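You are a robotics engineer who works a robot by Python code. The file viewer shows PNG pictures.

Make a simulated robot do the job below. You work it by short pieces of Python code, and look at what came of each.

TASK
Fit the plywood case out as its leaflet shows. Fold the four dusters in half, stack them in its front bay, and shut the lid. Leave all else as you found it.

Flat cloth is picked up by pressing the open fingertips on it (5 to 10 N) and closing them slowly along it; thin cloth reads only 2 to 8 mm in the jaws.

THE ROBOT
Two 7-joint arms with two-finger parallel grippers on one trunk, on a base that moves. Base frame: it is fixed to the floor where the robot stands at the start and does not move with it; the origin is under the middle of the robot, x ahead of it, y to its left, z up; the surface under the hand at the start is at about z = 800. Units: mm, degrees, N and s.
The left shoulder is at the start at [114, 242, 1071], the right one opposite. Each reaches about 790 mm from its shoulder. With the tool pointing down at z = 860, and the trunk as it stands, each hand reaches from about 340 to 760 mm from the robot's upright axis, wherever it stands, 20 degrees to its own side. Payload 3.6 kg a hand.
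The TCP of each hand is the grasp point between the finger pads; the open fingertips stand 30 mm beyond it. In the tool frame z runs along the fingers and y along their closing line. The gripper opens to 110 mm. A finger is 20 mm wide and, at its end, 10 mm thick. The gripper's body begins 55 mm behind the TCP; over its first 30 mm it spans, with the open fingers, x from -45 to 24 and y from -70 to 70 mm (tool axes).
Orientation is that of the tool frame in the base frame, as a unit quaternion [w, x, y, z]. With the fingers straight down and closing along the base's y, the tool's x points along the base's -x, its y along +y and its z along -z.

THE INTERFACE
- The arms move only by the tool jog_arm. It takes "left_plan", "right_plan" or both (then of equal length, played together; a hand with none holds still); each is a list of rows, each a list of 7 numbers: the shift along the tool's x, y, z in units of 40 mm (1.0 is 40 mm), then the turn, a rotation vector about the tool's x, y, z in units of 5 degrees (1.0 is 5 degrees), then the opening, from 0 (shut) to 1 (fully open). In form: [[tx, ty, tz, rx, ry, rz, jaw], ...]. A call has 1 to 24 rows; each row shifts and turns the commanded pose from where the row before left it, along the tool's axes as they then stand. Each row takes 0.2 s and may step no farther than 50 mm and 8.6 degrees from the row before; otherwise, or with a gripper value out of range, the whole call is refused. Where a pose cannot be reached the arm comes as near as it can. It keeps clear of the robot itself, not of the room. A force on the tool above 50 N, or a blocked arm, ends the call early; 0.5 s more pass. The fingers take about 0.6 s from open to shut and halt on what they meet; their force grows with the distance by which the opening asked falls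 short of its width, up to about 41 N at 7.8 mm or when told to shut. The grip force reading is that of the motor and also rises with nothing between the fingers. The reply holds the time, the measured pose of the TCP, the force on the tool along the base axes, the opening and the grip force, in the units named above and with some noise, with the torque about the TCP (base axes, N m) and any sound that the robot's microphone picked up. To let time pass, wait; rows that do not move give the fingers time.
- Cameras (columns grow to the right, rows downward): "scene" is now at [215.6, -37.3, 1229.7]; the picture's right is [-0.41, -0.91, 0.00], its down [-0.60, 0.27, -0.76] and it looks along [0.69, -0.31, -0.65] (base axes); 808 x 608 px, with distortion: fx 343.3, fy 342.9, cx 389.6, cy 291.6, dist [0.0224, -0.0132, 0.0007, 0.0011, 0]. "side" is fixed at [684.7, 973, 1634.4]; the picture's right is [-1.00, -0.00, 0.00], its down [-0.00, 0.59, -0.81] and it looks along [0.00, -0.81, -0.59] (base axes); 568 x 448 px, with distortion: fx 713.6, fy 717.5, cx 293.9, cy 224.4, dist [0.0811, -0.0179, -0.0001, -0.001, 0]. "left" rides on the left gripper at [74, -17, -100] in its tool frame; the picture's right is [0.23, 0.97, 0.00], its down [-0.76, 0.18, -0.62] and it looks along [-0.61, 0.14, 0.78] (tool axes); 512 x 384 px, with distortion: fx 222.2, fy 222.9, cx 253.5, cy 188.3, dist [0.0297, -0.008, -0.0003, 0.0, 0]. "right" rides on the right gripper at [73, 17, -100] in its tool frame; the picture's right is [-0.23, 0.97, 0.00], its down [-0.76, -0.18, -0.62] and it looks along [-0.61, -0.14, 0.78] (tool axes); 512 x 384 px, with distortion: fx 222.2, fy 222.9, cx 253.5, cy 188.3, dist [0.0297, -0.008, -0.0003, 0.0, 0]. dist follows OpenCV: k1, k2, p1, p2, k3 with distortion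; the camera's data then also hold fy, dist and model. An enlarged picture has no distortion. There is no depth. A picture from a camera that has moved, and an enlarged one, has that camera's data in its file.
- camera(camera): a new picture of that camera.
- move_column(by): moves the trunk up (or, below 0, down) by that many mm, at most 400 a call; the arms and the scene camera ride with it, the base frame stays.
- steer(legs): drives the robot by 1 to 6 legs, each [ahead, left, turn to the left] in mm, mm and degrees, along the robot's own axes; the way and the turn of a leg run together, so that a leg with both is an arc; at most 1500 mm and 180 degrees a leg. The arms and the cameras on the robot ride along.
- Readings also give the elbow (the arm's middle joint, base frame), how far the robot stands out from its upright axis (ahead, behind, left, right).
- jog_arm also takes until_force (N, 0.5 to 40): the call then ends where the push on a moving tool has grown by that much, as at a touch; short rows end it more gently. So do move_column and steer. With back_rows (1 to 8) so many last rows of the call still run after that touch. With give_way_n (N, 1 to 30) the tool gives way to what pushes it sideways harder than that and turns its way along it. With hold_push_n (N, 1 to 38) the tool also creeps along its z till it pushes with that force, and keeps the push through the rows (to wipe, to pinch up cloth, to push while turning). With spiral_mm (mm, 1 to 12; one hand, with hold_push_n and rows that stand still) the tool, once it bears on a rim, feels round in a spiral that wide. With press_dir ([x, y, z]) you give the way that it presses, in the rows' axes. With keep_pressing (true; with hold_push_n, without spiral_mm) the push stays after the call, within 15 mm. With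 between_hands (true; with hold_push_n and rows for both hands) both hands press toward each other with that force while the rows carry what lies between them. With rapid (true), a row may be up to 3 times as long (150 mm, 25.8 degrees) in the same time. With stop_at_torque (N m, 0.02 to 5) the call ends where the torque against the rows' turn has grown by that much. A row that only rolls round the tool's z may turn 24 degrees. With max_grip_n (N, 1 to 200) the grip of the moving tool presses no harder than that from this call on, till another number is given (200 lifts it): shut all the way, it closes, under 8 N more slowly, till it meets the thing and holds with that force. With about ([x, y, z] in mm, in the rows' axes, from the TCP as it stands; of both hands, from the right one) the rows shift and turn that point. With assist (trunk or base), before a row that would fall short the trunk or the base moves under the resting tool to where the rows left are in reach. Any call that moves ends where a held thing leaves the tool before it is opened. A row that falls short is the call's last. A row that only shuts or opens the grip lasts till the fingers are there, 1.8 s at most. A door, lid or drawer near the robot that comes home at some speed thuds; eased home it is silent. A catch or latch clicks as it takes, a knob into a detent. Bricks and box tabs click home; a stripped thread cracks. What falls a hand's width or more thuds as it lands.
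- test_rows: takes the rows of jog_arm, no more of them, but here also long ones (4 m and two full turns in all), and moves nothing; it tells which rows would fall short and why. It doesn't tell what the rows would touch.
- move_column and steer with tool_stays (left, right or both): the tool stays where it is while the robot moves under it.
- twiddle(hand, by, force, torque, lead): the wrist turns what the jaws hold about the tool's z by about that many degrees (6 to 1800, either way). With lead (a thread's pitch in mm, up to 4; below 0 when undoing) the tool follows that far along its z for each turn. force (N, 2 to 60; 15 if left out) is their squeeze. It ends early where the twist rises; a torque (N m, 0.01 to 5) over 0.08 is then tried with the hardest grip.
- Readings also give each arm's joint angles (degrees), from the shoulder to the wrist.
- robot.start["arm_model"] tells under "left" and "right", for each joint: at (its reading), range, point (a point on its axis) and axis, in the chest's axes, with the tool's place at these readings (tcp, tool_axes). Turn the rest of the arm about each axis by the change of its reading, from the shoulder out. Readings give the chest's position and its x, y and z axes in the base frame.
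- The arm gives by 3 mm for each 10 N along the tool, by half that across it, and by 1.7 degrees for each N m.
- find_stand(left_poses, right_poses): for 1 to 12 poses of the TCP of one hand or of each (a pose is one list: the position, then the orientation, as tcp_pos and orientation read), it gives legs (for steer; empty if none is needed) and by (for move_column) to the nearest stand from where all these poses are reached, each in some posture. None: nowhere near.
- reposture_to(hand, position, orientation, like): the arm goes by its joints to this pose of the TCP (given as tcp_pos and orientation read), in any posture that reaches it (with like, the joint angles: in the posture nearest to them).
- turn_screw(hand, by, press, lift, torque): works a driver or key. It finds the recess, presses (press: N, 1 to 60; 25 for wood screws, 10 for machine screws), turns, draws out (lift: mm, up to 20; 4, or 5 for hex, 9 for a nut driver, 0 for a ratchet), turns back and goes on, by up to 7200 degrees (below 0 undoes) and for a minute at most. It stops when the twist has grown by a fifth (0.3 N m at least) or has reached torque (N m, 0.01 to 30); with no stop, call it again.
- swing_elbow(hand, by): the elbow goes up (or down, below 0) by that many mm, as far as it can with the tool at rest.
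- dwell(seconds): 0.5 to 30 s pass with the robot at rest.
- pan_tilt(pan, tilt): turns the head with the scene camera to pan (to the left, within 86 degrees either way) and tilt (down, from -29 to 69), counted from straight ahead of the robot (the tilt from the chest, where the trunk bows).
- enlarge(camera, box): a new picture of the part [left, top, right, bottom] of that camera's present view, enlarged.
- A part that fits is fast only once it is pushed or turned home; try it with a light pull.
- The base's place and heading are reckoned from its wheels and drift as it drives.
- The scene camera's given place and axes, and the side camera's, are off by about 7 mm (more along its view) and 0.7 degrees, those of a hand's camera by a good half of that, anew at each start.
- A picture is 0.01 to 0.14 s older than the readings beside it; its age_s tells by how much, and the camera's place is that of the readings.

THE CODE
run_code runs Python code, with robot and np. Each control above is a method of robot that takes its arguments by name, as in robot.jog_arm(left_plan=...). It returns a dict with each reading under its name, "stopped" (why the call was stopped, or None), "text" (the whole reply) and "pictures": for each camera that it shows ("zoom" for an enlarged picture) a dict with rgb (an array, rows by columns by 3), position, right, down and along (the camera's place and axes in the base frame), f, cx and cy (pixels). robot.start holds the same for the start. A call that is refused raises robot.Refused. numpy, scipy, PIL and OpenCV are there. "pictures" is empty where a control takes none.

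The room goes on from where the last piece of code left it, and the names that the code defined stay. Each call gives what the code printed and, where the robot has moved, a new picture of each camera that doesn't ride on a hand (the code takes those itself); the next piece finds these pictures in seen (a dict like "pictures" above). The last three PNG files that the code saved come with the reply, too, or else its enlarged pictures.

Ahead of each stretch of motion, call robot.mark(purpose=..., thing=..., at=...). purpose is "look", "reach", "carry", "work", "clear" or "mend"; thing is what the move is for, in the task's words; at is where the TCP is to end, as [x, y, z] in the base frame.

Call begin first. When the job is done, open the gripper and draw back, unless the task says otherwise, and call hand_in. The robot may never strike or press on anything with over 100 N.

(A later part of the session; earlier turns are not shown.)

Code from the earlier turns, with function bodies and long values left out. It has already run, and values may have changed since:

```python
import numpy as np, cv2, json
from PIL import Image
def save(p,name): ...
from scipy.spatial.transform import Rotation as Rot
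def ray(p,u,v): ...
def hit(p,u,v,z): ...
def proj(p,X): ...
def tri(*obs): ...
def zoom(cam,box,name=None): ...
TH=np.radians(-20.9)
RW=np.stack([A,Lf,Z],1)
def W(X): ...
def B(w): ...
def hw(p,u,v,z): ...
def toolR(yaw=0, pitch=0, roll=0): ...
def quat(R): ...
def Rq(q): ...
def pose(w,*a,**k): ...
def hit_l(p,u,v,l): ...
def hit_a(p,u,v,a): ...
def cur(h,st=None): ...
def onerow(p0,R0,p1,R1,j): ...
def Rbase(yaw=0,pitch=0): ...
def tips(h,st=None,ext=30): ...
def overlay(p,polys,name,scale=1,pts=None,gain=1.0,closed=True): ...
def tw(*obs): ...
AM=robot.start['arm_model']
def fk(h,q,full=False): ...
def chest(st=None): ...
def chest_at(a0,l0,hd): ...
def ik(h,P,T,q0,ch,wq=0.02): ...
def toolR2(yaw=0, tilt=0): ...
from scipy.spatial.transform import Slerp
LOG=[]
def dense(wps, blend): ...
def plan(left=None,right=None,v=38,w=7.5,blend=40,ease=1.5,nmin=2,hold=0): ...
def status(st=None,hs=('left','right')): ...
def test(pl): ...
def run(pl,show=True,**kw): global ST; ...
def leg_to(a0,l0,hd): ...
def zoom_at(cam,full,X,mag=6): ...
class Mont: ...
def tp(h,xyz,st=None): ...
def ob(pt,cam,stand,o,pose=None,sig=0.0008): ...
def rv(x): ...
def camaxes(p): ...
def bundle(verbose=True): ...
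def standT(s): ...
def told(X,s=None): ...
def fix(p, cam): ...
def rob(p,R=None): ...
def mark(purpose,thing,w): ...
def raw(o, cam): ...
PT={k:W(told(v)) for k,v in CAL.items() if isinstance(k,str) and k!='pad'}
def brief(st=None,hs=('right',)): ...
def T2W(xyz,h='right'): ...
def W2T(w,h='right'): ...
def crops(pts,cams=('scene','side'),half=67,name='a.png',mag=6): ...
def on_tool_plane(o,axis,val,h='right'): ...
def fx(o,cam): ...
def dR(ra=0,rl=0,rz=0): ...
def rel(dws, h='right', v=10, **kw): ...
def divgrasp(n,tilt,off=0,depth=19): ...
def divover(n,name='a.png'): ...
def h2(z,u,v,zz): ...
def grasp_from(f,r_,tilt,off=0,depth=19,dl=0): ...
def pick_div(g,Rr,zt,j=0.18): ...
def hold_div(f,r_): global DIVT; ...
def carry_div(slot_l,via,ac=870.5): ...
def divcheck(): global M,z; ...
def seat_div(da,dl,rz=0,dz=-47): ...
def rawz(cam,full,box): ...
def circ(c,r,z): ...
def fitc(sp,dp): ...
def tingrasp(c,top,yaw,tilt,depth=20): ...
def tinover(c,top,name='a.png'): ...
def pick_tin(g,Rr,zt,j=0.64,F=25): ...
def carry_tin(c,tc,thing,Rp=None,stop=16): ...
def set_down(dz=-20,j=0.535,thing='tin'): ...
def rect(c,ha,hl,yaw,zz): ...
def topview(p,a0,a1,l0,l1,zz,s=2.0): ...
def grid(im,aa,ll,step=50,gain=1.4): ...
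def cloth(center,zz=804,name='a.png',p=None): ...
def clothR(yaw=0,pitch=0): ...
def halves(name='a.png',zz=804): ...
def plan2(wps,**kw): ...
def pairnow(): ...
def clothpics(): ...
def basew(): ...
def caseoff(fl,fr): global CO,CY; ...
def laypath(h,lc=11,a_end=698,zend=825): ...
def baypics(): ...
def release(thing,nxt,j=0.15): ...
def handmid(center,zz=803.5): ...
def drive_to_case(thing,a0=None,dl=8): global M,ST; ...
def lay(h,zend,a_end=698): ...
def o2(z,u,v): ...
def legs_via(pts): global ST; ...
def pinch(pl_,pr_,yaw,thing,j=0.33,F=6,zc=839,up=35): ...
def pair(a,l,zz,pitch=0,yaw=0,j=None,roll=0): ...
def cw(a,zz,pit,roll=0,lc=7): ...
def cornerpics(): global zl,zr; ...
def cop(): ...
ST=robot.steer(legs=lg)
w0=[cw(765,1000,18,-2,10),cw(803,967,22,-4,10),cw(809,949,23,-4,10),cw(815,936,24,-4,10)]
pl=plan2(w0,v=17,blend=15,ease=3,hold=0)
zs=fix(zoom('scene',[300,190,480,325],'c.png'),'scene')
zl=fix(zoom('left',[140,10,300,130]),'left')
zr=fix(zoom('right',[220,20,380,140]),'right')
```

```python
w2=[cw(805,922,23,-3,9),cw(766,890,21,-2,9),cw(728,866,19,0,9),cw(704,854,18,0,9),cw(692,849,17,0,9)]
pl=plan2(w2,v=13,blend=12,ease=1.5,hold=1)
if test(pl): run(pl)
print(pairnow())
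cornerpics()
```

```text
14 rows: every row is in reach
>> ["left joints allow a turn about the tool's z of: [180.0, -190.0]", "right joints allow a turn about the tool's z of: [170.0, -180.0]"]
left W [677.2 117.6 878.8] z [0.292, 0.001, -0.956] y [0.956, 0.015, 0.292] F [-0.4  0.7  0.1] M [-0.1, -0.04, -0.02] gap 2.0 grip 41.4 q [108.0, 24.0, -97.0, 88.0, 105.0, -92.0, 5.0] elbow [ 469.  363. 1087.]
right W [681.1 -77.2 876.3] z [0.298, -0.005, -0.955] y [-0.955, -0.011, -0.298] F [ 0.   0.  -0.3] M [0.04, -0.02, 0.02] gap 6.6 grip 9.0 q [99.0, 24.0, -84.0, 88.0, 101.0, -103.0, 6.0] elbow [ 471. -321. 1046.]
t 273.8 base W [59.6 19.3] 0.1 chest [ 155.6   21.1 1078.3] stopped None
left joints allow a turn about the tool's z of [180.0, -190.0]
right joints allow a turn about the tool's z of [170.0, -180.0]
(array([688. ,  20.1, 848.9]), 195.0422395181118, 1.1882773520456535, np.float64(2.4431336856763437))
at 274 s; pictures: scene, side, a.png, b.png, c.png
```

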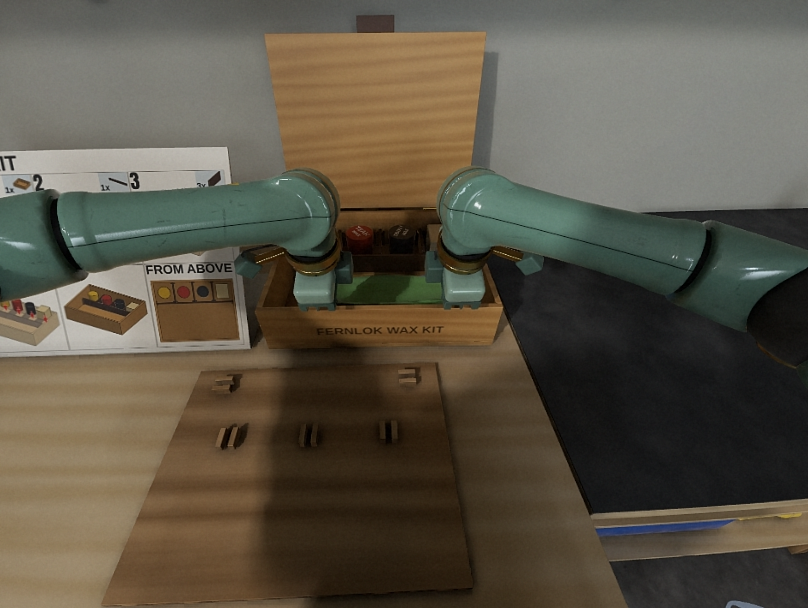

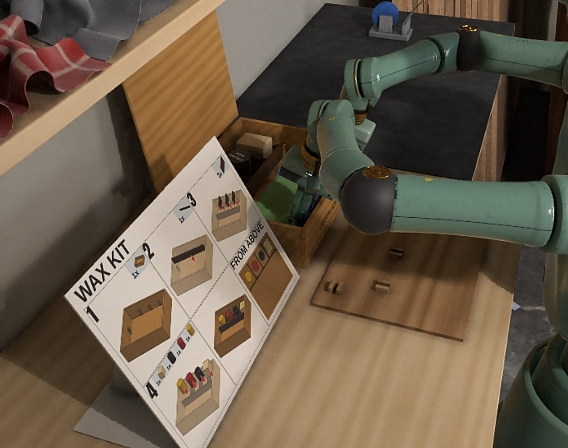

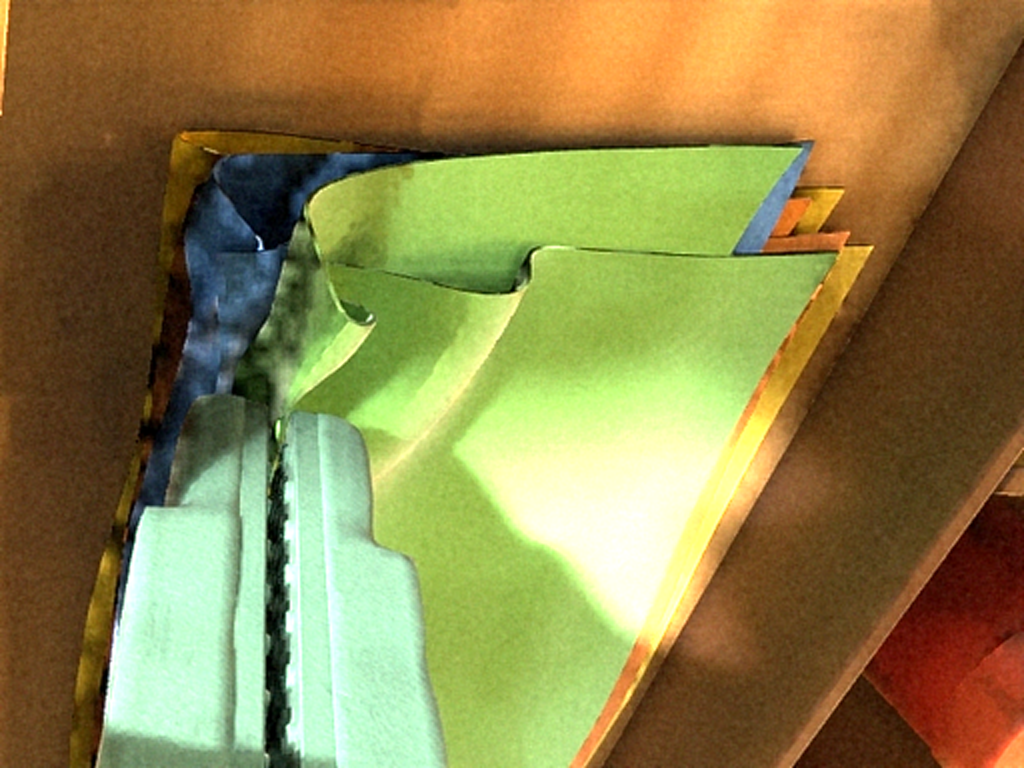

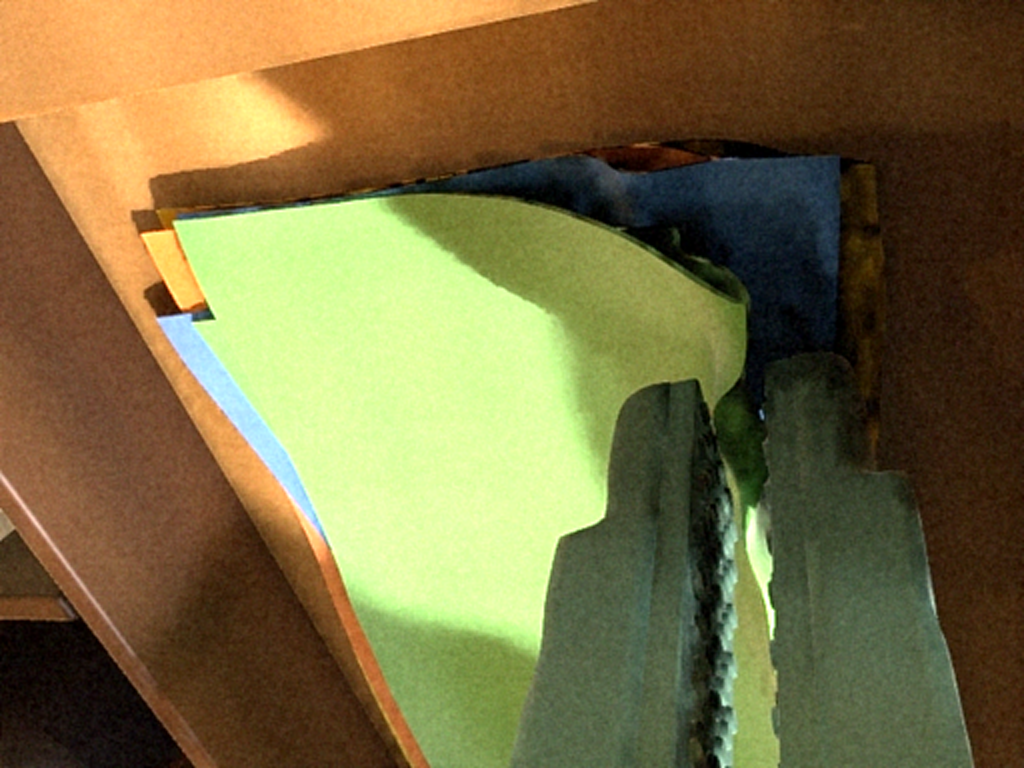

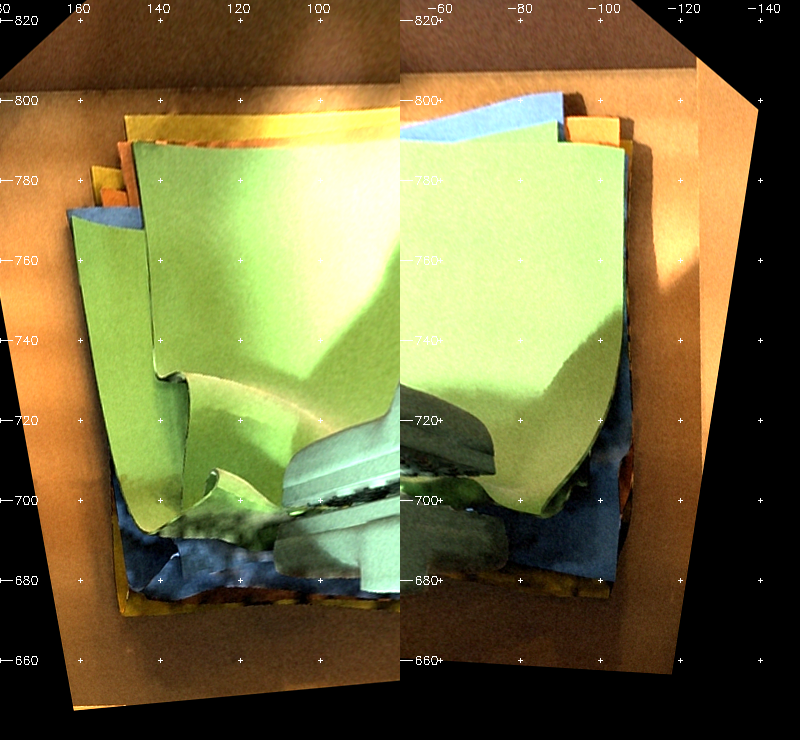

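```python
prev=None
for r in LOG:
    b=r['robot x, y, heading']; w=W([b[0],b[1],0]); k=(round(w[0]/8),round(w[1]/8),round(b[2]/3))
    if k!=prev:
        print(r['time_s'],w[:2].round(),round(b[2]-np.degrees(TH),1),'L',W(r['left_tcp_pos']).round(),'R',W(r['right_tcp_pos']).round(),r['stands out'],W(r['chest position']).round())
    prev=k
print(robot.start['stands out'], robot.start['left_tcp_pos'], robot.start['left_joint angles'])
S0=fix(robot.camera(camera='scene')['pictures']['scene'],'scene')
T0=fix(zoom('scene',[310,0,445,101],'a.png'),'scene')
L0=fix(zoom('scene',[240,0,520,230],'b.png'),'scene')
D0=fix(zoom('side',[60,0,340,221],'c.png'),'side')
```

```text
8.1 [  62. -172.] 55.1 L [  82.  277. 1059.] R [568.  84. 903.] [550.0, 310.0, 560.0, 560.0] [ 120.  -92. 1076.]
102.9 [  63. -267.] 55.3 L [  84.  179. 1059.] R [374. -17. 916.] [450.0, 320.0, 560.0, 440.0] [ 121. -191. 1081.]
138.2 [  66. -347.] 0.0 L [ 556. -254.  839.] R [ 561. -452.  839.] [540.0, 290.0, 420.0, 440.0] [ 164. -346. 1081.]
164.7 [65. 13.] 0.1 L [801. 103. 969.] R [802. -92. 967.] [770.0, 300.0, 300.0, 320.0] [ 156.   15. 1081.]
177.5 [  63. -547.] 0.2 L [ 569. -533.  840.] R [ 574. -730.  839.] [560.0, 300.0, 340.0, 500.0] [ 155. -549. 1080.]
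196.8 [64. 17.] -0.1 L [798. 113. 973.] R [799. -83. 970.] [770.0, 300.0, 300.0, 320.0] [ 155.   17. 1080.]
209.7 [ 179. -385.] 3.8 L [ 848. -235.  842.] R [ 854. -431.  840.] [740.0, 300.0, 310.0, 310.0] [ 271. -379. 1080.]
224.1 [63. 16.] 0.2 L [800. 111. 975.] R [802. -85. 983.] [770.0, 300.0, 310.0, 330.0] [ 155.   18. 1080.]
246.8 [ 196. -509.] -3.9 L [ 857. -509.  842.] R [ 865. -705.  839.] [740.0, 310.0, 300.0, 350.0] [ 289. -516. 1080.]
270.2 [60. 19.] 0.1 L [797. 117. 962.] R [799. -78. 964.] [770.0, 300.0, 320.0, 340.0] [ 155.   21. 1079.]
[470.0, 270.0, 400.0, 610.0] [344.6, 54.4, 1063.1] [148.5, 24.4, -94.7, 121.0, 160.9, -98.7, 122.1]
at 274 s; pictures: a.png, b.png, c.png
```

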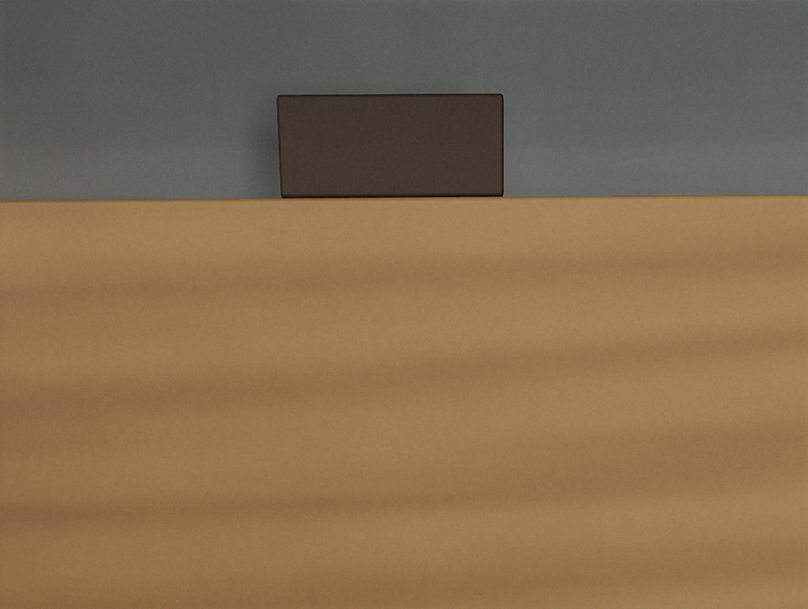

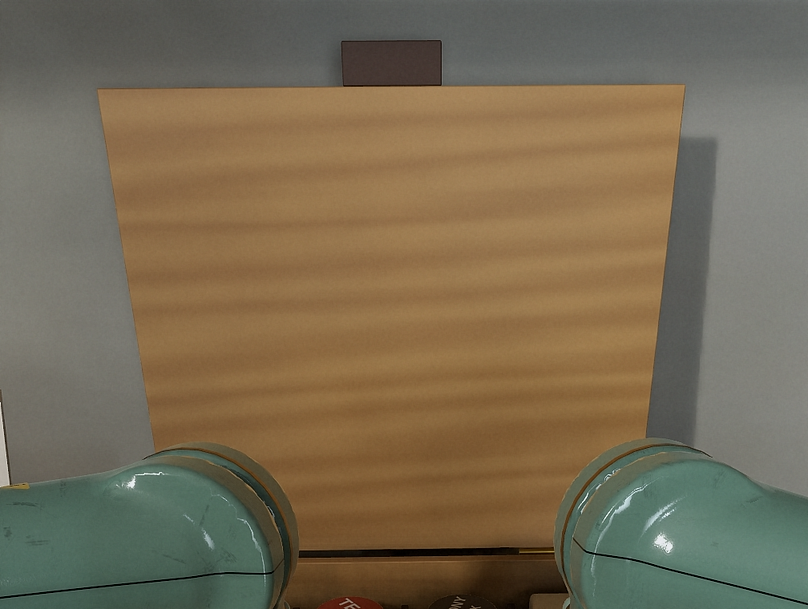

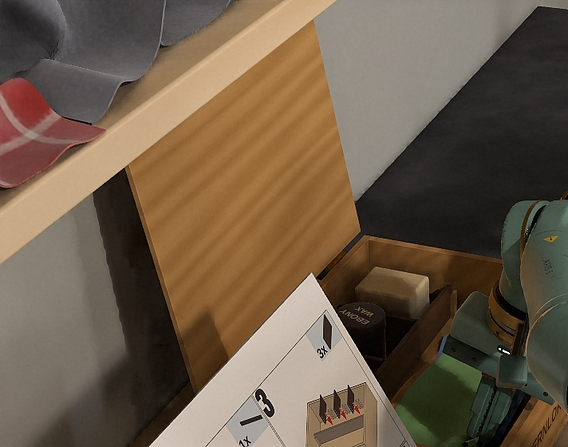

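```python
def rayW(p,u,v):
    o,d=ray(p,u,v); return W(o),W(d)
# top corners by width
from scipy.optimize import brentq
o,dl_=rayW(L0,97,89); _,dr_=rayW(L0,686,85); print('cam',o)
for a in (975,985,995,1005):
    A=hit_a(L0,97,89,a-3); Bq=hit_a(L0,686,85,a+3); print(a,A,Bq,np.linalg.norm(A-Bq))
# lid side edges from the side camera
for u,v in ((131,165),(196,388),(126,168),(190,392)): print('left edge',hit_l(D0,u,v,218))
for u,v in ((314,22),(360,231)): print('right edge',hit_l(D0,u,v,-140))
print('rear right rim',hw(D0,364,235,890.1))
for u,v in ((277,96),(504,94),(282,197),(503,196)): print('tab',hit_a(T0,u,v,992))
# wall foot on bench
for u,v in ((358,200),(539,7)): print('wall foot',hw(D0,u,v,800))
for u,v in ((480,218),(800,209)): print('wall foot scene',hw(S0,u,v,800))
# shelf front edge
for u,v in ((0,263),(334,2),(0,213),(285,0)):
    print('shelf',[tuple(hit_a(D0,u,v,a)) for a in (800,830,860,890)])
```

```text
cam [ 282.7   19.1 1239.5]
975 [ 972.   218.4 1177.9] [ 978.  -139.3 1178.1] 357.75037386423514
985 [ 982.   221.3 1177. ] [ 988.  -141.6 1177.2] 362.94965215577764
995 [ 992.   224.2 1176.1] [ 998.  -143.9 1176.3] 368.1489508337624
1005 [1002.   227.1 1175.2] [1008.  -146.2 1175.4] 373.34826904647616
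left edge [ 956.  218. 1128.]
left edge [922. 218. 916.]
left edge [ 961.  218. 1125.]
left edge [929. 218. 910.]
right edge [ 963. -140. 1131.]
right edge [ 924. -140.  903.]
rear right rim [ 926.5 -154.7  890.1]
tab [ 992.    70.7 1198.9]
tab [ 992.     9.7 1199.1]
tab [ 992.    70.8 1177.1]
tab [ 992.     9.8 1177.1]
wall foot [1051.7 -400.4  800. ]
wall foot [ 1074.7 -1191.3   800. ]
wall foot scene [1046.5 -208.3  800. ]
wall foot scene [ 1084.7 -1038.2   800. ]
shelf [(np.float64(800.0), np.float64(575.4), np.float64(1246.1)), (np.float64(830.0), np.float64(541.1), np.float64(1223.2)), (np.float64(860.0), np.float64(506.8), np.float64(1200.2)), (np.float64(890.0), np.float64(472.5), np.float64(1177.3))]
shelf [(np.float64(800.0), np.float64(137.5), np.float64(1257.0)), (np.float64(830.0), np.float64(77.6), np.float64(1234.7)), (np.float64(860.0), np.float64(17.7), np.float64(1212.5)), (np.float64(890.0), np.float64(-42.3), np.float64(1190.2))]
shelf [(np.float64(800.0), np.float64(566.8), np.float64(1273.1)), (np.float64(830.0), np.float64(532.0), np.float64(1251.8)), (np.float64(860.0), np.float64(497.2), np.float64(1230.4)), (np.float64(890.0), np.float64(462.4), np.float64(1209.1))]
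shelf [(np.float64(800.0), np.float64(217.3), np.float64(1283.5)), (np.float64(830.0), np.float64(162.1), np.float64(1262.8)), (np.float64(860.0), np.float64(106.8), np.float64(1242.0)), (np.float64(890.0), np.float64(51.6), np.float64(1221.3))]
at 274 s; pictures: none, as the robot has not moved
```

```python
for u,v in ((131,165),(196,388),(126,168),(190,392)): print('left edge',hit_l(D0,u,v,202.4))
for u,v in ((314,22),(360,231)): print('right edge',hit_l(D0,u,v,-155.6))
Image.fromarray(np.hstack([robot.camera(camera=c)['pictures'][c]['rgb'] for c in('left','right')])).save('b.png')
H0=fix(zoom('scene',[330,180,465,281],'a.png'),'scene')
D1=fix(zoom('side',[190,80,285,155],'c.png'),'side')
```

```text
left edge [ 967.  202. 1120.]
left edge [933. 202. 904.]
left edge [ 972.  202. 1116.]
left edge [940. 202. 898.]
right edge [ 971. -156. 1125.]
right edge [ 932. -156.  894.]
at 274 s; pictures: b.png, a.png, c.png
```

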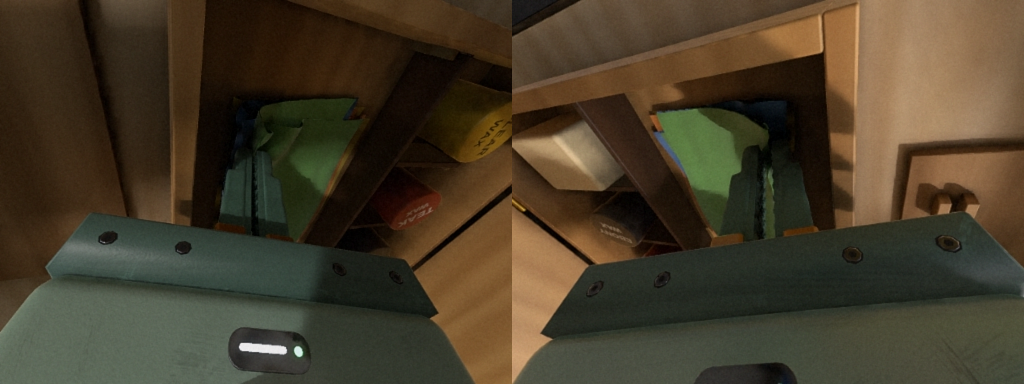

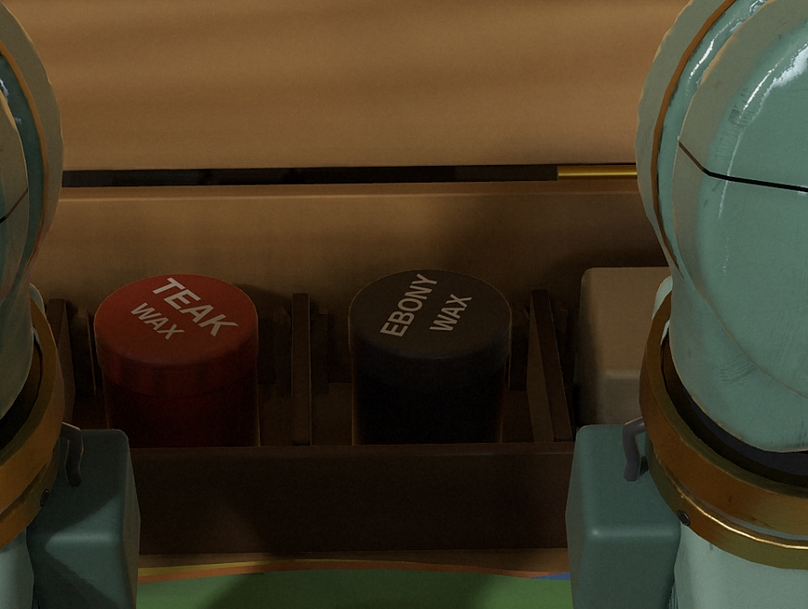

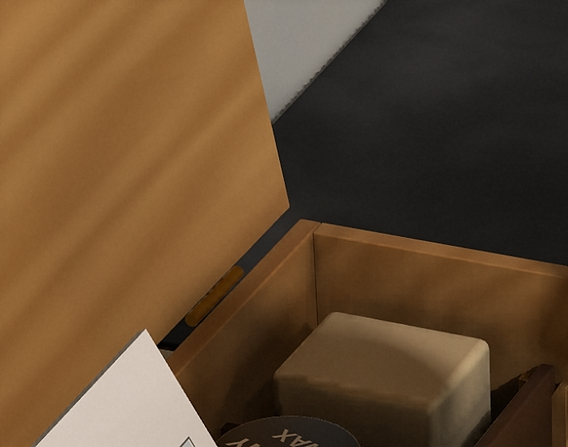

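```python
RC=Rot.from_euler('z',CY,degrees=True).as_matrix()
FMID=(PT['FL']+PT['FR'])/2 if isinstance(PT['FL'],np.ndarray) else (np.array(PT['FL'])+np.array(PT['FR']))/2
def N2T(w): return RC@(np.array(w,float)-FMID)+FMID+CO
HR=N2T([931,-155.6,890.5]); print('hinge right end',HR)
TL=7.0
def lidaxes(th):
    t=np.radians(th); return RC@np.array([-np.cos(t),0,np.sin(t)]),RC@np.array([0,1.,0]),RC@np.array([np.sin(t),0,np.cos(t)])
def fork(th,r,beta,gamma,d,g,c=0,cam=-1):
    """outer finger lies c off the lid's outer side corner, reaching d past it; returns TCP pose"""
    u,e,n=lidaxes(th); b=np.radians(beta); ga=np.radians(gamma)
    e2=np.cos(ga)*e-np.sin(ga)*u; u2=np.cos(ga)*u+np.sin(ga)*e
    z=np.cos(b)*e2+np.sin(b)*n; y1=-np.sin(b)*e2+np.cos(b)*n
    C=HR+r*u+TL*n; P=C+d*z-(g/2-c)*y1
    x=cam*u2; y=np.cross(z,x)
    return B(P-30*z),RW@np.stack([x,y,z],1),g/110
def coarse(h,poses):
    p,R=cur(h); rows=[]
    for P,T,j in poses:
        rows.append(onerow(p,R,np.array(P),T,j)); p,R=np.array(P),T
    return rows
c0=pairnow()[0]
up=(B([670,-80,990]),toolR(90,25),0.3)
for r_,be in ((190,58),(190,65),(150,58),(150,65),(120,60),(190,70)):
    f=fork(99.7,r_,be,0,18,80,10); pre=(f[0]-f[1][:,2]*100,f[1],f[2])
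    t=robot.test_rows(right_plan=coarse('right',[up,pre,f]))['text']
    q,e,el=ik('right',f[0],f[1],np.array(ST['right_joint angles']),chest())
    print(r_,be,W(f[0]).round(),q.round(),round(e,1),el.round(),t)
print(AM['right']['range'])
pts=fk('right',ST['right_joint angles'],True)[2]@chest()[1].T+chest()[0]; print([W(p).round() for p in pts])
```

```text
hinge right end [ 929.4 -139.6  890.5]
190 58 [ 942. -120. 1081.] [105.   4. -50.  11. 122. -36. -48.] 6.8 [ 488. -221. 1090.] right hand would fall short: row 3 (row 3: the arm is stretched; short by 10.0 mm and 0.0 degrees; the last pose is in reach with the trunk moved by -50.0 mm; with assist the robot looks for a place from which the rows are in reach)
190 65 [ 945. -117. 1081.] [104.   5. -57.  17. 111. -28. -35.] 0.2 [ 488. -222. 1085.] every row is in reach
150 58 [ 936. -120. 1042.] [100.   6. -47.  14. 122. -36. -52.] 0.4 [ 488. -228. 1065.] every row is in reach
150 65 [ 938. -117. 1041.] [ 97.  11. -59.  30. 100. -23. -24.] 0.1 [ 486. -253. 1047.] every row is in reach
120 60 [ 931. -120. 1012.] [ 93.  10. -48.  28. 110. -29. -42.] 0.1 [ 483. -252. 1026.] every row is in reach
190 70 [ 947. -115. 1080.] [105.   8. -69.  25.  94. -21. -10.] 0.1 [ 488. -234. 1080.] every row is in reach
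[[-66.0, 170.0], [-23.0, 147.0], [-147.0, 147.0], [2.0, 144.0], [-164.0, 164.0], [-164.0, 164.0], [-172.0, 172.0]]
[array([ 175., -152., 1073.]), array([ 175., -220., 1073.]), array([ 260., -259., 1065.]), array([ 471., -322., 1046.]), array([ 537., -252., 1048.]), array([ 624.,  -76., 1058.]), array([ 640.,  -77., 1005.])]
at 274 s; pictures: scene, side
```

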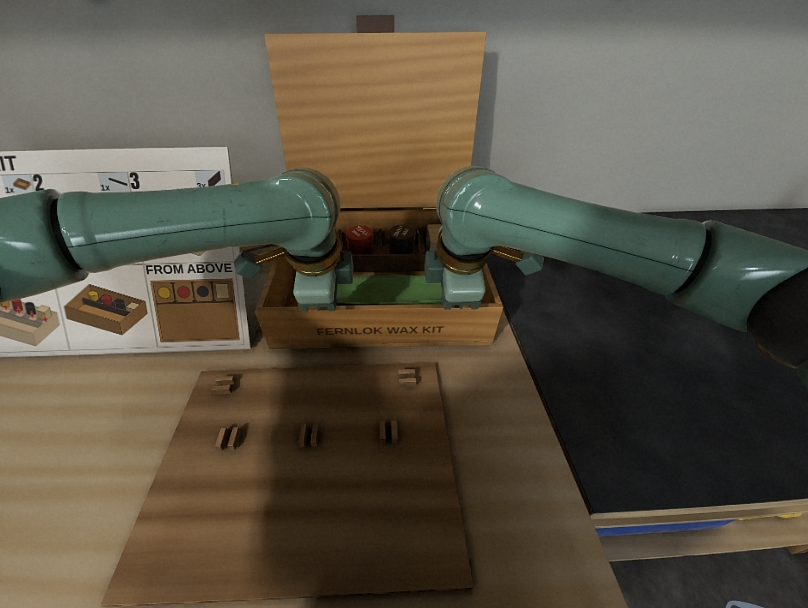

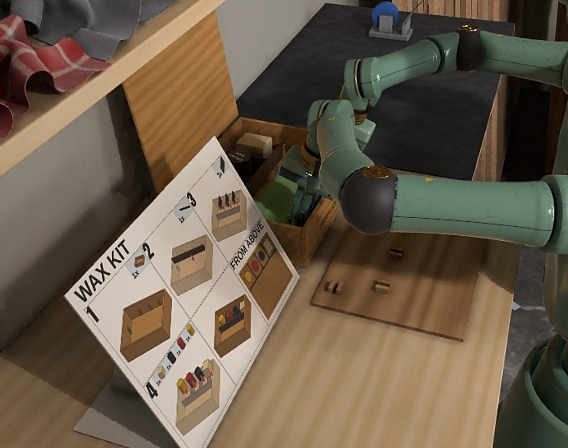

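```python
release('green duster',(672,20,975,22,CY,0.3))
baypics()
```

```text
>> ['left_mean force: [-0.05, 0.86, 0.24]', 'right_mean force: [0.09, 0.04, -0.36]', "left joints allow a turn about the tool's z of: [180.0, -190.0]", "right joints allow a turn about the tool's z of: [170.0, -180.0]"]
gaps 16.8 16.8 [-0.4  0.7  0.2] [ 0.1 -0.1 -0.3]
8 rows: every row is in reach
>> ["left joints allow a turn about the tool's z of: [210.0, -190.0]", "right joints allow a turn about the tool's z of: [190.0, -210.0]"]
left W [ 659.   118.2 1004. ] z [0.376, -0.005, -0.927] y [0.927, 0.021, 0.375] F [-0.3  1.1  0.3] M [-0.12, -0.01, -0.06] gap 32.8 grip 0.0 q [122.0, 26.0, -94.0, 94.0, 117.0, -102.0, 11.0] elbow [ 453.  374. 1159.]
right W [ 662.9  -77.3 1002. ] z [0.376, 0.0, -0.927] y [-0.927, -0.008, -0.376] F [-0.2 -0.2 -0.4] M [0.06, -0.04, 0.03] gap 32.8 grip 0.0 q [114.0, 26.0, -83.0, 94.0, 115.0, -112.0, 13.0] elbow [ 464. -331. 1122.]
t 276.5 base W [59.6 19.3] 0.1 chest [ 155.5   21.3 1078.3] stopped None
left joints allow a turn about the tool's z of [210.0, -190.0]
right joints allow a turn about the tool's z of [190.0, -210.0]
at 277 s; pictures: scene, side, b.png, a.png, c.png
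```

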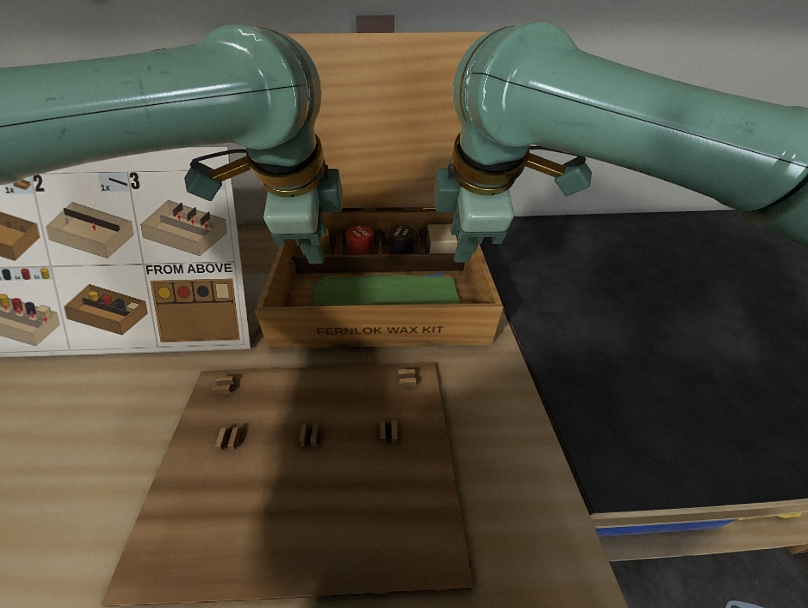

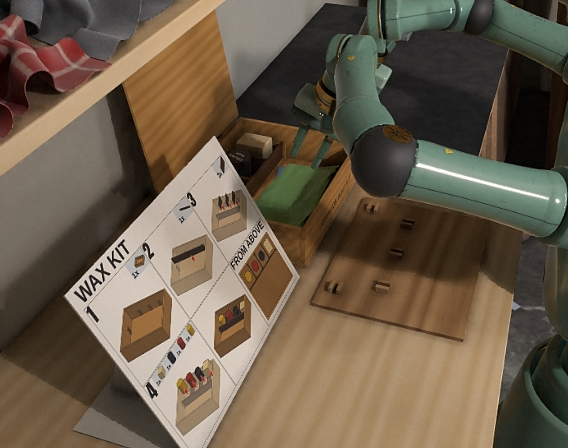

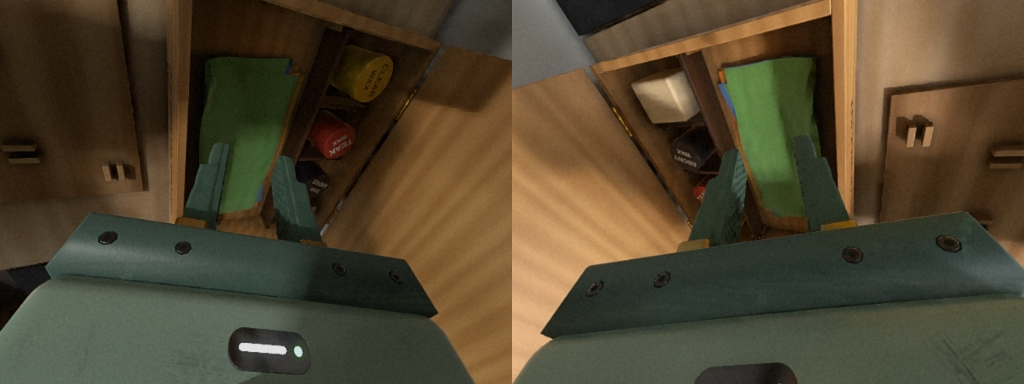

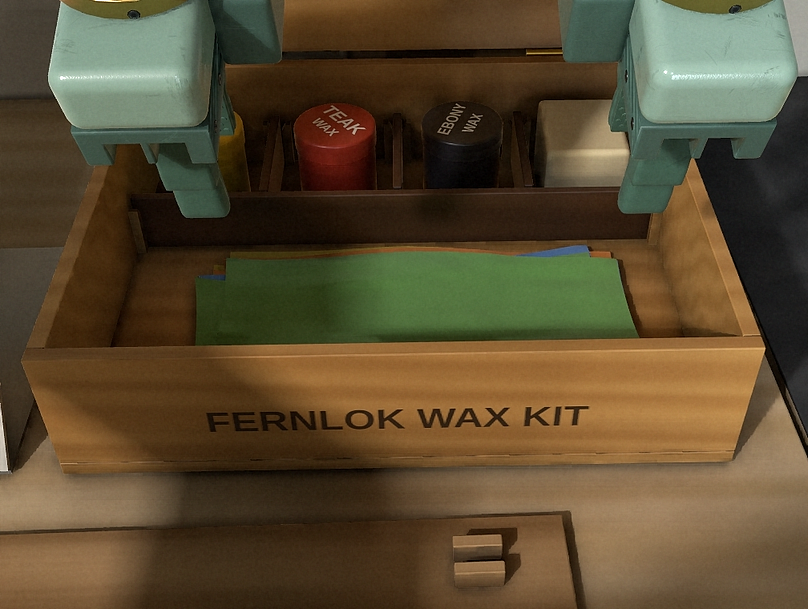

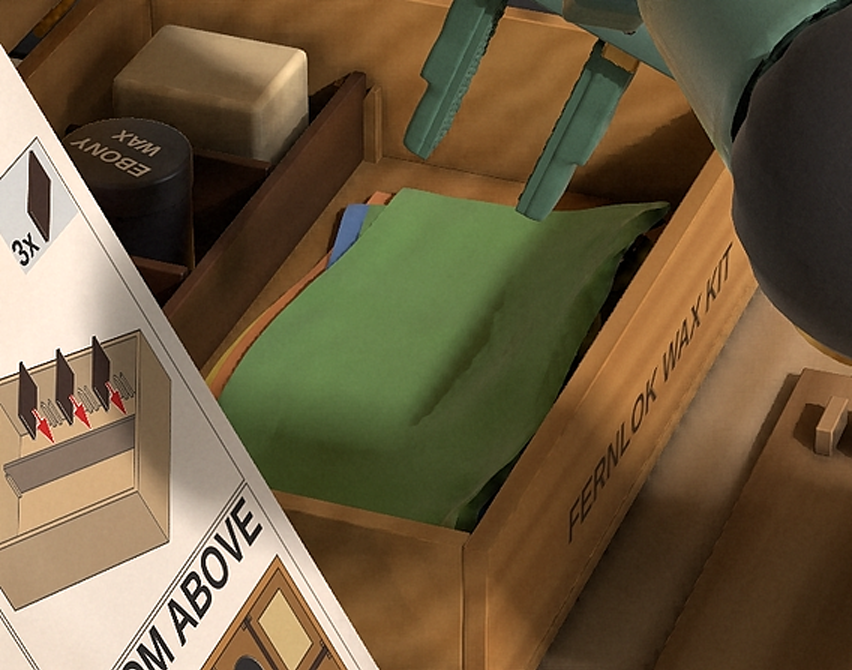

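```python
zl=fix(zoom('left',[170,40,330,160]),'left'); zr=fix(zoom('right',[180,40,340,160]),'right')
overlay(zl,[],'a.png',2,gain=2.4); overlay(zr,[],'b.png',2,gain=1.8)
zd=fix(zoom('side',[250,145,350,224]),'side'); overlay(zd,[],'c.png',2,gain=1.6)
```

```text
at 277 s; pictures: a.png, b.png, c.png
```

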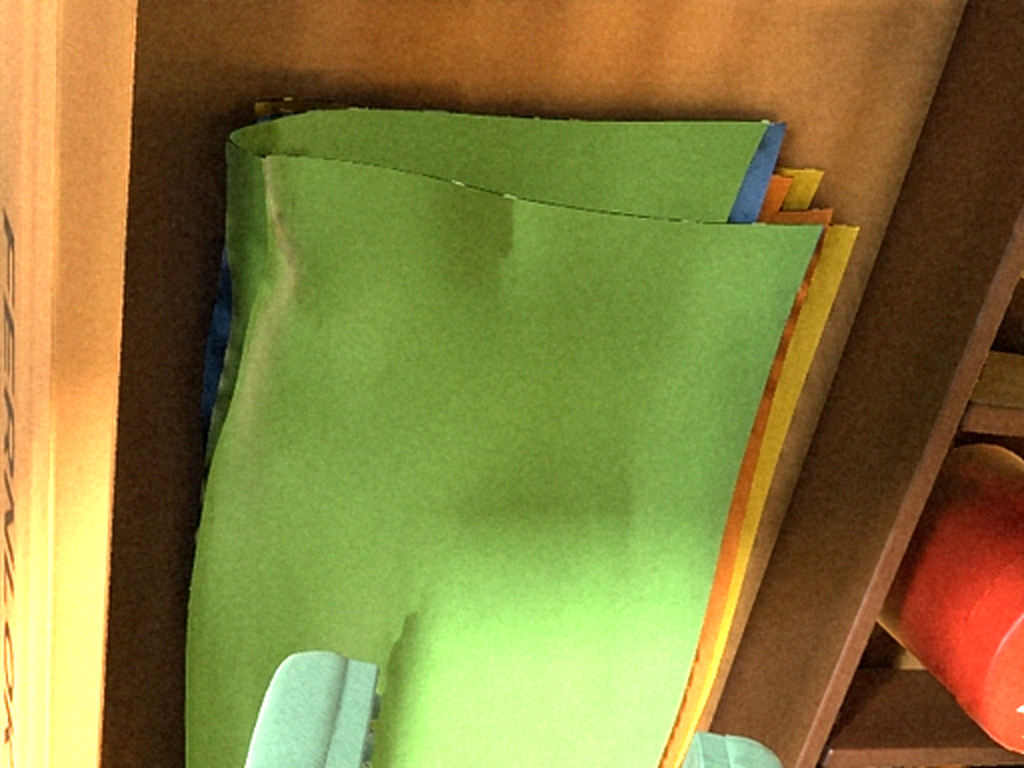

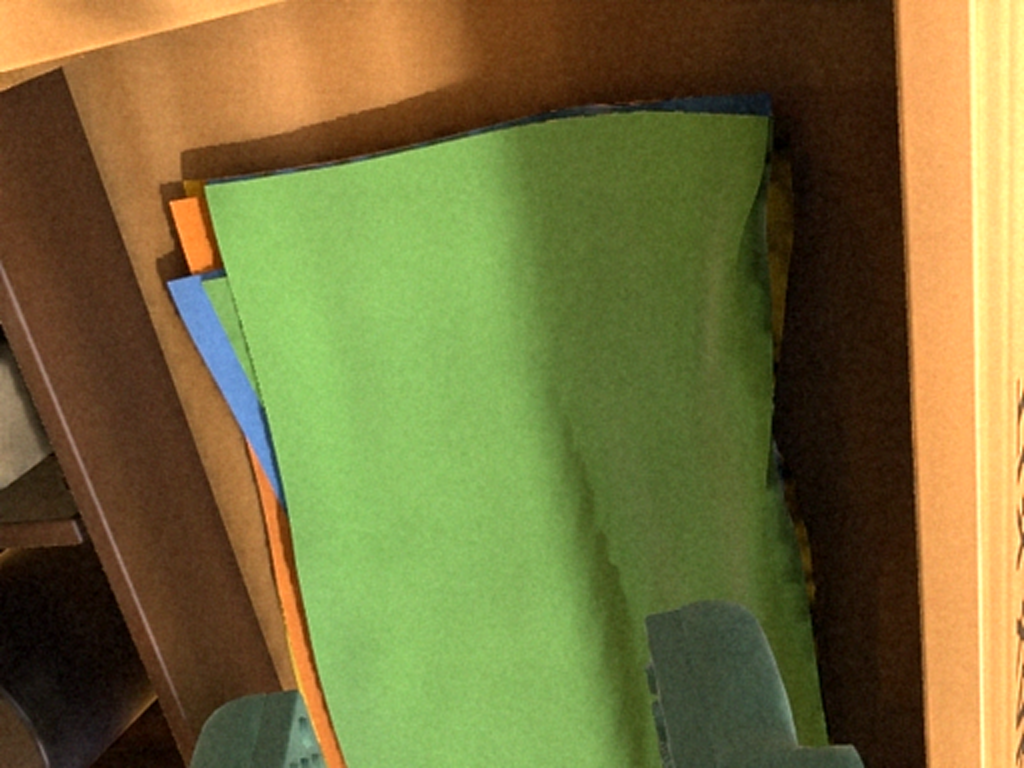

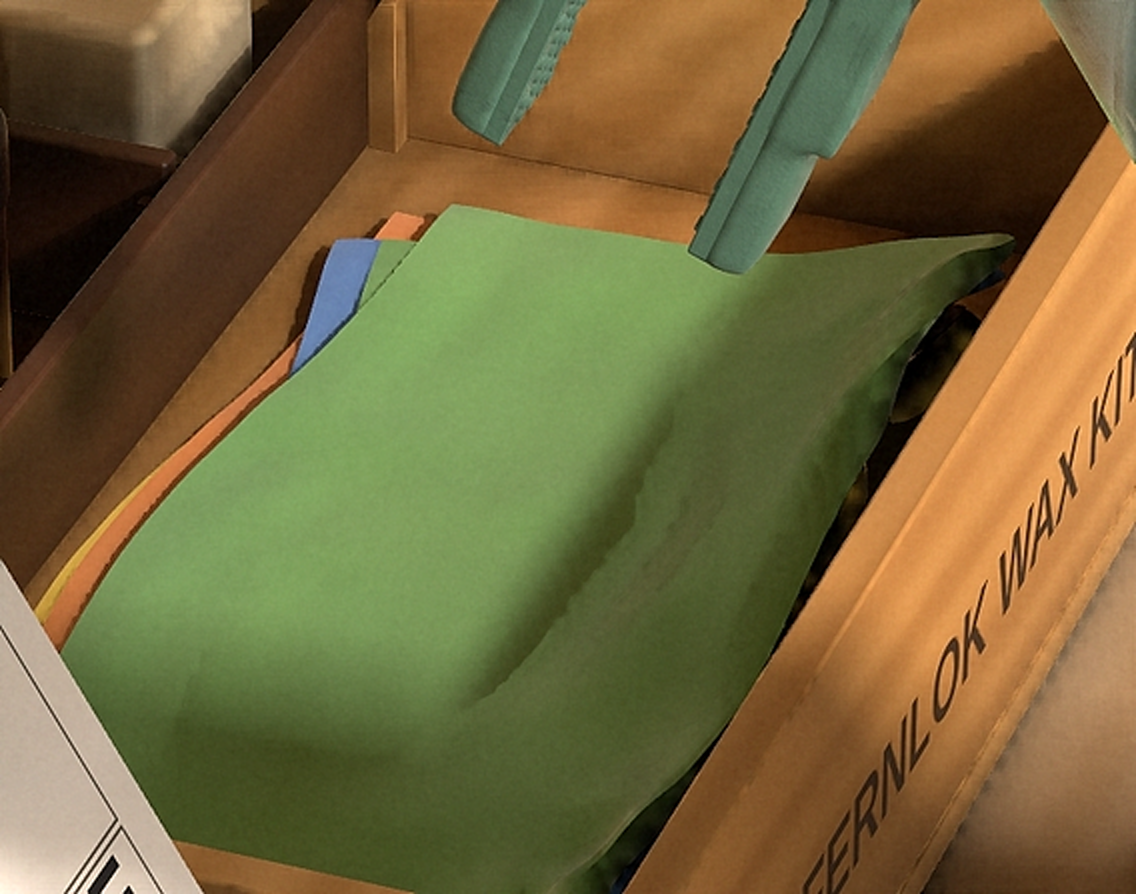

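```python
def tabfork(th,rt,nt,g,tilt=25,yaw=8):
    u,e,n=lidaxes(th); Q=HR+179*e+rt*u+nt*n
    R=toolR(-90,90-tilt); Rz=Rot.from_euler('z',CY-yaw,degrees=True).as_matrix(); R=Rz@R
    z=W(R[:,2]); y=W(R[:,1]); y=y if y[2]>0 else -y
    return B(Q+g/2*y-30*z),R,g/110
RR=175
arc=[(99.7,63,0,18,70,0),(95,59,1,19,58,0),(88,53,3,20,49,0),(75,42,7,21,37,0),(60,30,12,22,29,0),(45,18,16,23,24,0),(30,8,20,24,22,0),(17,0,22,24,22,0)]
F0=fork(99.7,RR,63,0,18,80,10); PRE=(F0[0]-F0[1][:,2]*75,F0[1],F0[2])
ARC=[fork(t,RR,b,ga,d,g,c) for t,b,ga,d,g,c in arc]
print(robot.test_rows(right_plan=coarse('right',[PRE,F0]+ARC))['text'])
q=np.array(ST['right_joint angles']); p0,R0=cur('right')
sl=Slerp([0,1],Rot.from_matrix([R0,PRE[1]]))
for s in (0.25,0.5,0.75):
    q,e,el=ik('right',p0+(PRE[0]-p0)*s,sl(s).as_matrix(),q,chest()); print(s,q.round(),round(e,1),el.round())
for P,T,j in [PRE,F0]+ARC:
    q,e,el=ik('right',P,T,q,chest()); print(W(P).round(),W(T[:,2]).round(2),'cam',W(P+T@[73,17,-100]).round(),q.round(),round(e,1),el.round())
print('turn',np.degrees(Rot.from_matrix(R0.T@PRE[1]).magnitude()))
LW=tabfork(13,345,-12,40); LI=tabfork(13,299,-12,40); LE=tabfork(0,299,-22,24)
print(robot.test_rows(left_plan=coarse('left',[LW,LI,LE]))['text'])
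q=np.array(ST['left_joint angles'])
for P,T,j in [LW,LI,LE]:
    q,e,el=ik('left',P,T,q,chest()); print(W(P).round(),W(T[:,2]).round(2),W(T[:,0]).round(2),'cam',W(P+T@[74,-17,-100]).round(),q.round(),round(e,1),el.round(),'body low',W(P+T@[0,70,-55]).round(),W(P+T@[0,-70,-55]).round())
```

```text
every row is in reach
0.25 [107.  32. -74.  90. 103. -94.   9.] 0.0 [ 454. -362. 1092.]
0.5 [101.  35. -66.  84.  93. -74.   7.] 0.0 [ 447. -376. 1064.]
0.75 [ 95.  34. -59.  77.  84. -54.   8.] 0.0 [ 447. -373. 1038.]
[ 876. -153. 1077.] [ 0.9  0.5 -0.1] cam [ 769. -185. 1022.] [ 90.  29. -53.  65.  74. -34.  12.] 0.0 [ 456. -348. 1017.]
[ 942. -118. 1066.] [ 0.9  0.5 -0.1] cam [ 834. -150. 1010.] [ 99.   5. -36.  20.  93. -33. -35.] 0.1 [ 488. -227. 1066.]
[ 939. -114. 1066.] [ 0.9  0.5 -0.1] cam [ 832. -146. 1011.] [ 98.   6. -38.  24.  91. -32. -30.] 0.0 [ 488. -232. 1058.]
[ 927. -120. 1066.] [ 0.8  0.5 -0.1] cam [ 827. -160. 1002.] [ 93.  10. -35.  34.  95. -34. -37.] 0.0 [ 484. -255. 1030.]
[ 907. -126. 1064.] [ 0.8  0.6 -0. ] cam [ 821. -178.  991.] [ 87.  12. -28.  41. 103. -39. -50.] 0.0 [ 476. -271. 1002.]
[ 872. -135. 1056.] [0.7 0.8 0.1] cam [ 813. -207.  972.] [ 81.  14. -18.  46. 116. -54. -70.] 0.0 [ 465. -283.  973.]
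[ 834. -141. 1037.] [0.5 0.9 0.1] cam [ 807. -233.  957.] [ 77.  15. -14.  49. 125. -69. -84.] 0.0 [ 455. -295.  954.]
[ 801. -145. 1010.] [0.4 0.9 0. ] cam [ 801. -251.  945.] [ 73.  18. -13.  52. 129. -81. -95.] 0.0 [ 445. -307.  939.]
[ 774. -146.  975.] [ 0.3  0.9 -0.1] cam [ 792. -262.  930.] [  67.   19.  -13.   59.  127.  -84. -106.] 0.0 [ 427. -316.  914.]
[ 759. -148.  939.] [ 0.3  0.9 -0.1] cam [ 785. -268.  913.] [  62.   20.  -11.   63.  125.  -86. -118.] 0.0 [ 412. -319.  894.]
turn 94.08837332180985
every row is in reach
[569.  36. 987.] [ 0.9 -0.1 -0.4] [ 0.1  1.  -0. ] cam [ 481.  121. 1014.] [ 115.   18.  -99.  130.   73. -122.   58.] 0.0 [ 476.  331. 1120.] body low [ 549.   38. 1074.] [490.  46. 947.]
[614.  37. 977.] [ 0.9 -0.1 -0.4] [ 0.1  1.  -0. ] cam [ 526.  122. 1004.] [ 113.   19. -101.  123.   63. -110.   47.] 0.0 [ 475.  341. 1110.] body low [ 594.   39. 1064.] [535.  46. 937.]
[606.  37. 892.] [ 0.9 -0.1 -0.4] [ 0.1  1.  -0. ] cam [518. 122. 919.] [ 104.   17. -109.  121.   50. -110.   53.] 0.0 [ 479.  331. 1057.] body low [585.  39. 979.] [527.  47. 852.]
at 277 s; pictures: scene, side
```

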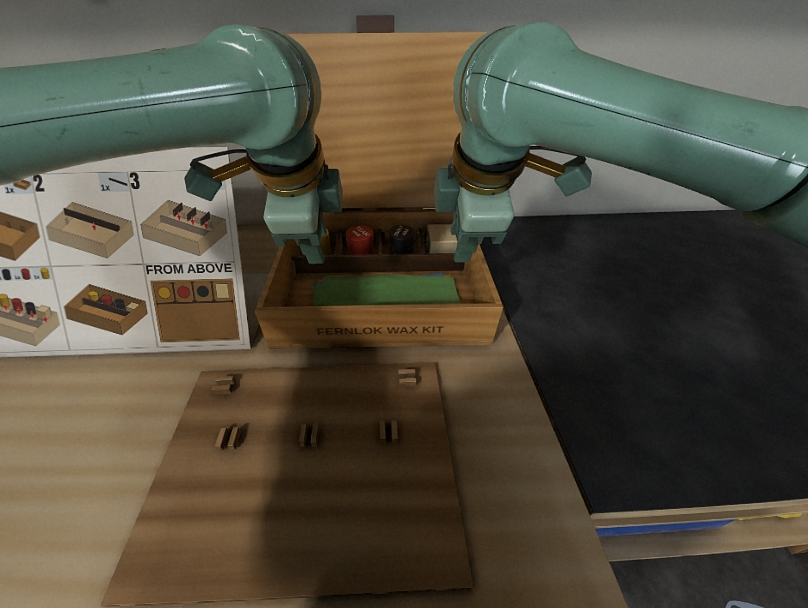

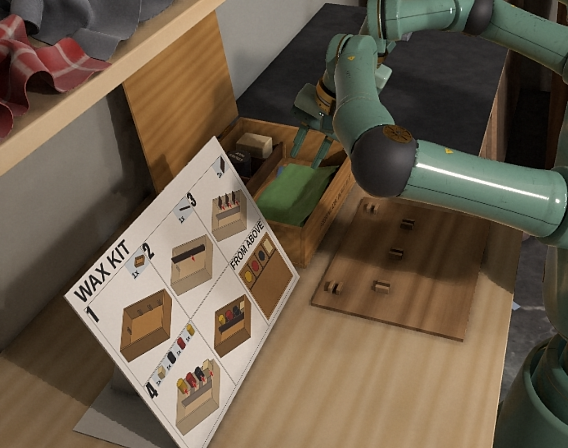

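```python
mark('reach','lid',W(F0[0]))
pl=plan(left=[LW],right=[PRE],v=34,w=7.5,ease=2)
if test(pl): run(pl)
zr=fix(robot.camera(camera='right')['pictures']['right'],'right')
u,e,n=lidaxes(99.7)
pts=[B(HR+r*u+k*n) for r in (100,175,250,293) for k in (0,TL)]
overlay(zr,pts,'a.png',2,gain=1.5)
```

```text
15 rows: every row is in reach
>> ["left joints allow a turn about the tool's z of: [260.0, -200.0]", "right joints allow a turn about the tool's z of: [210.0, -360.0]"]
left W [569.4  35.8 987.5] z [0.898, -0.109, -0.427] y [0.423, -0.054, 0.904] F [0.3 1.6 0.7] M [-0.08, 0.1, -0.18] gap 38.6 grip 0.0 q [123.0, 16.0, -106.0, 130.0, 73.0, -115.0, 61.0] elbow [ 468.  322. 1161.]
right W [ 876.3 -153.4 1076.7] z [0.868, 0.474, -0.15] y [-0.468, 0.881, 0.076] F [ 0.1 -0.3 -0.4] M [0.07, -0.05, 0.1] gap 79.6 grip 0.1 q [89.0, 28.0, -49.0, 65.0, 74.0, -36.0, 10.0] elbow [ 457. -344. 1011.]
t 280.0 base W [59.6 19.3] 0.1 chest [ 155.5   21.2 1078.5] stopped None
left joints allow a turn about the tool's z of [260.0, -200.0]
right joints allow a turn about the tool's z of [210.0, -360.0]
at 280 s; pictures: scene, side, a.png
```

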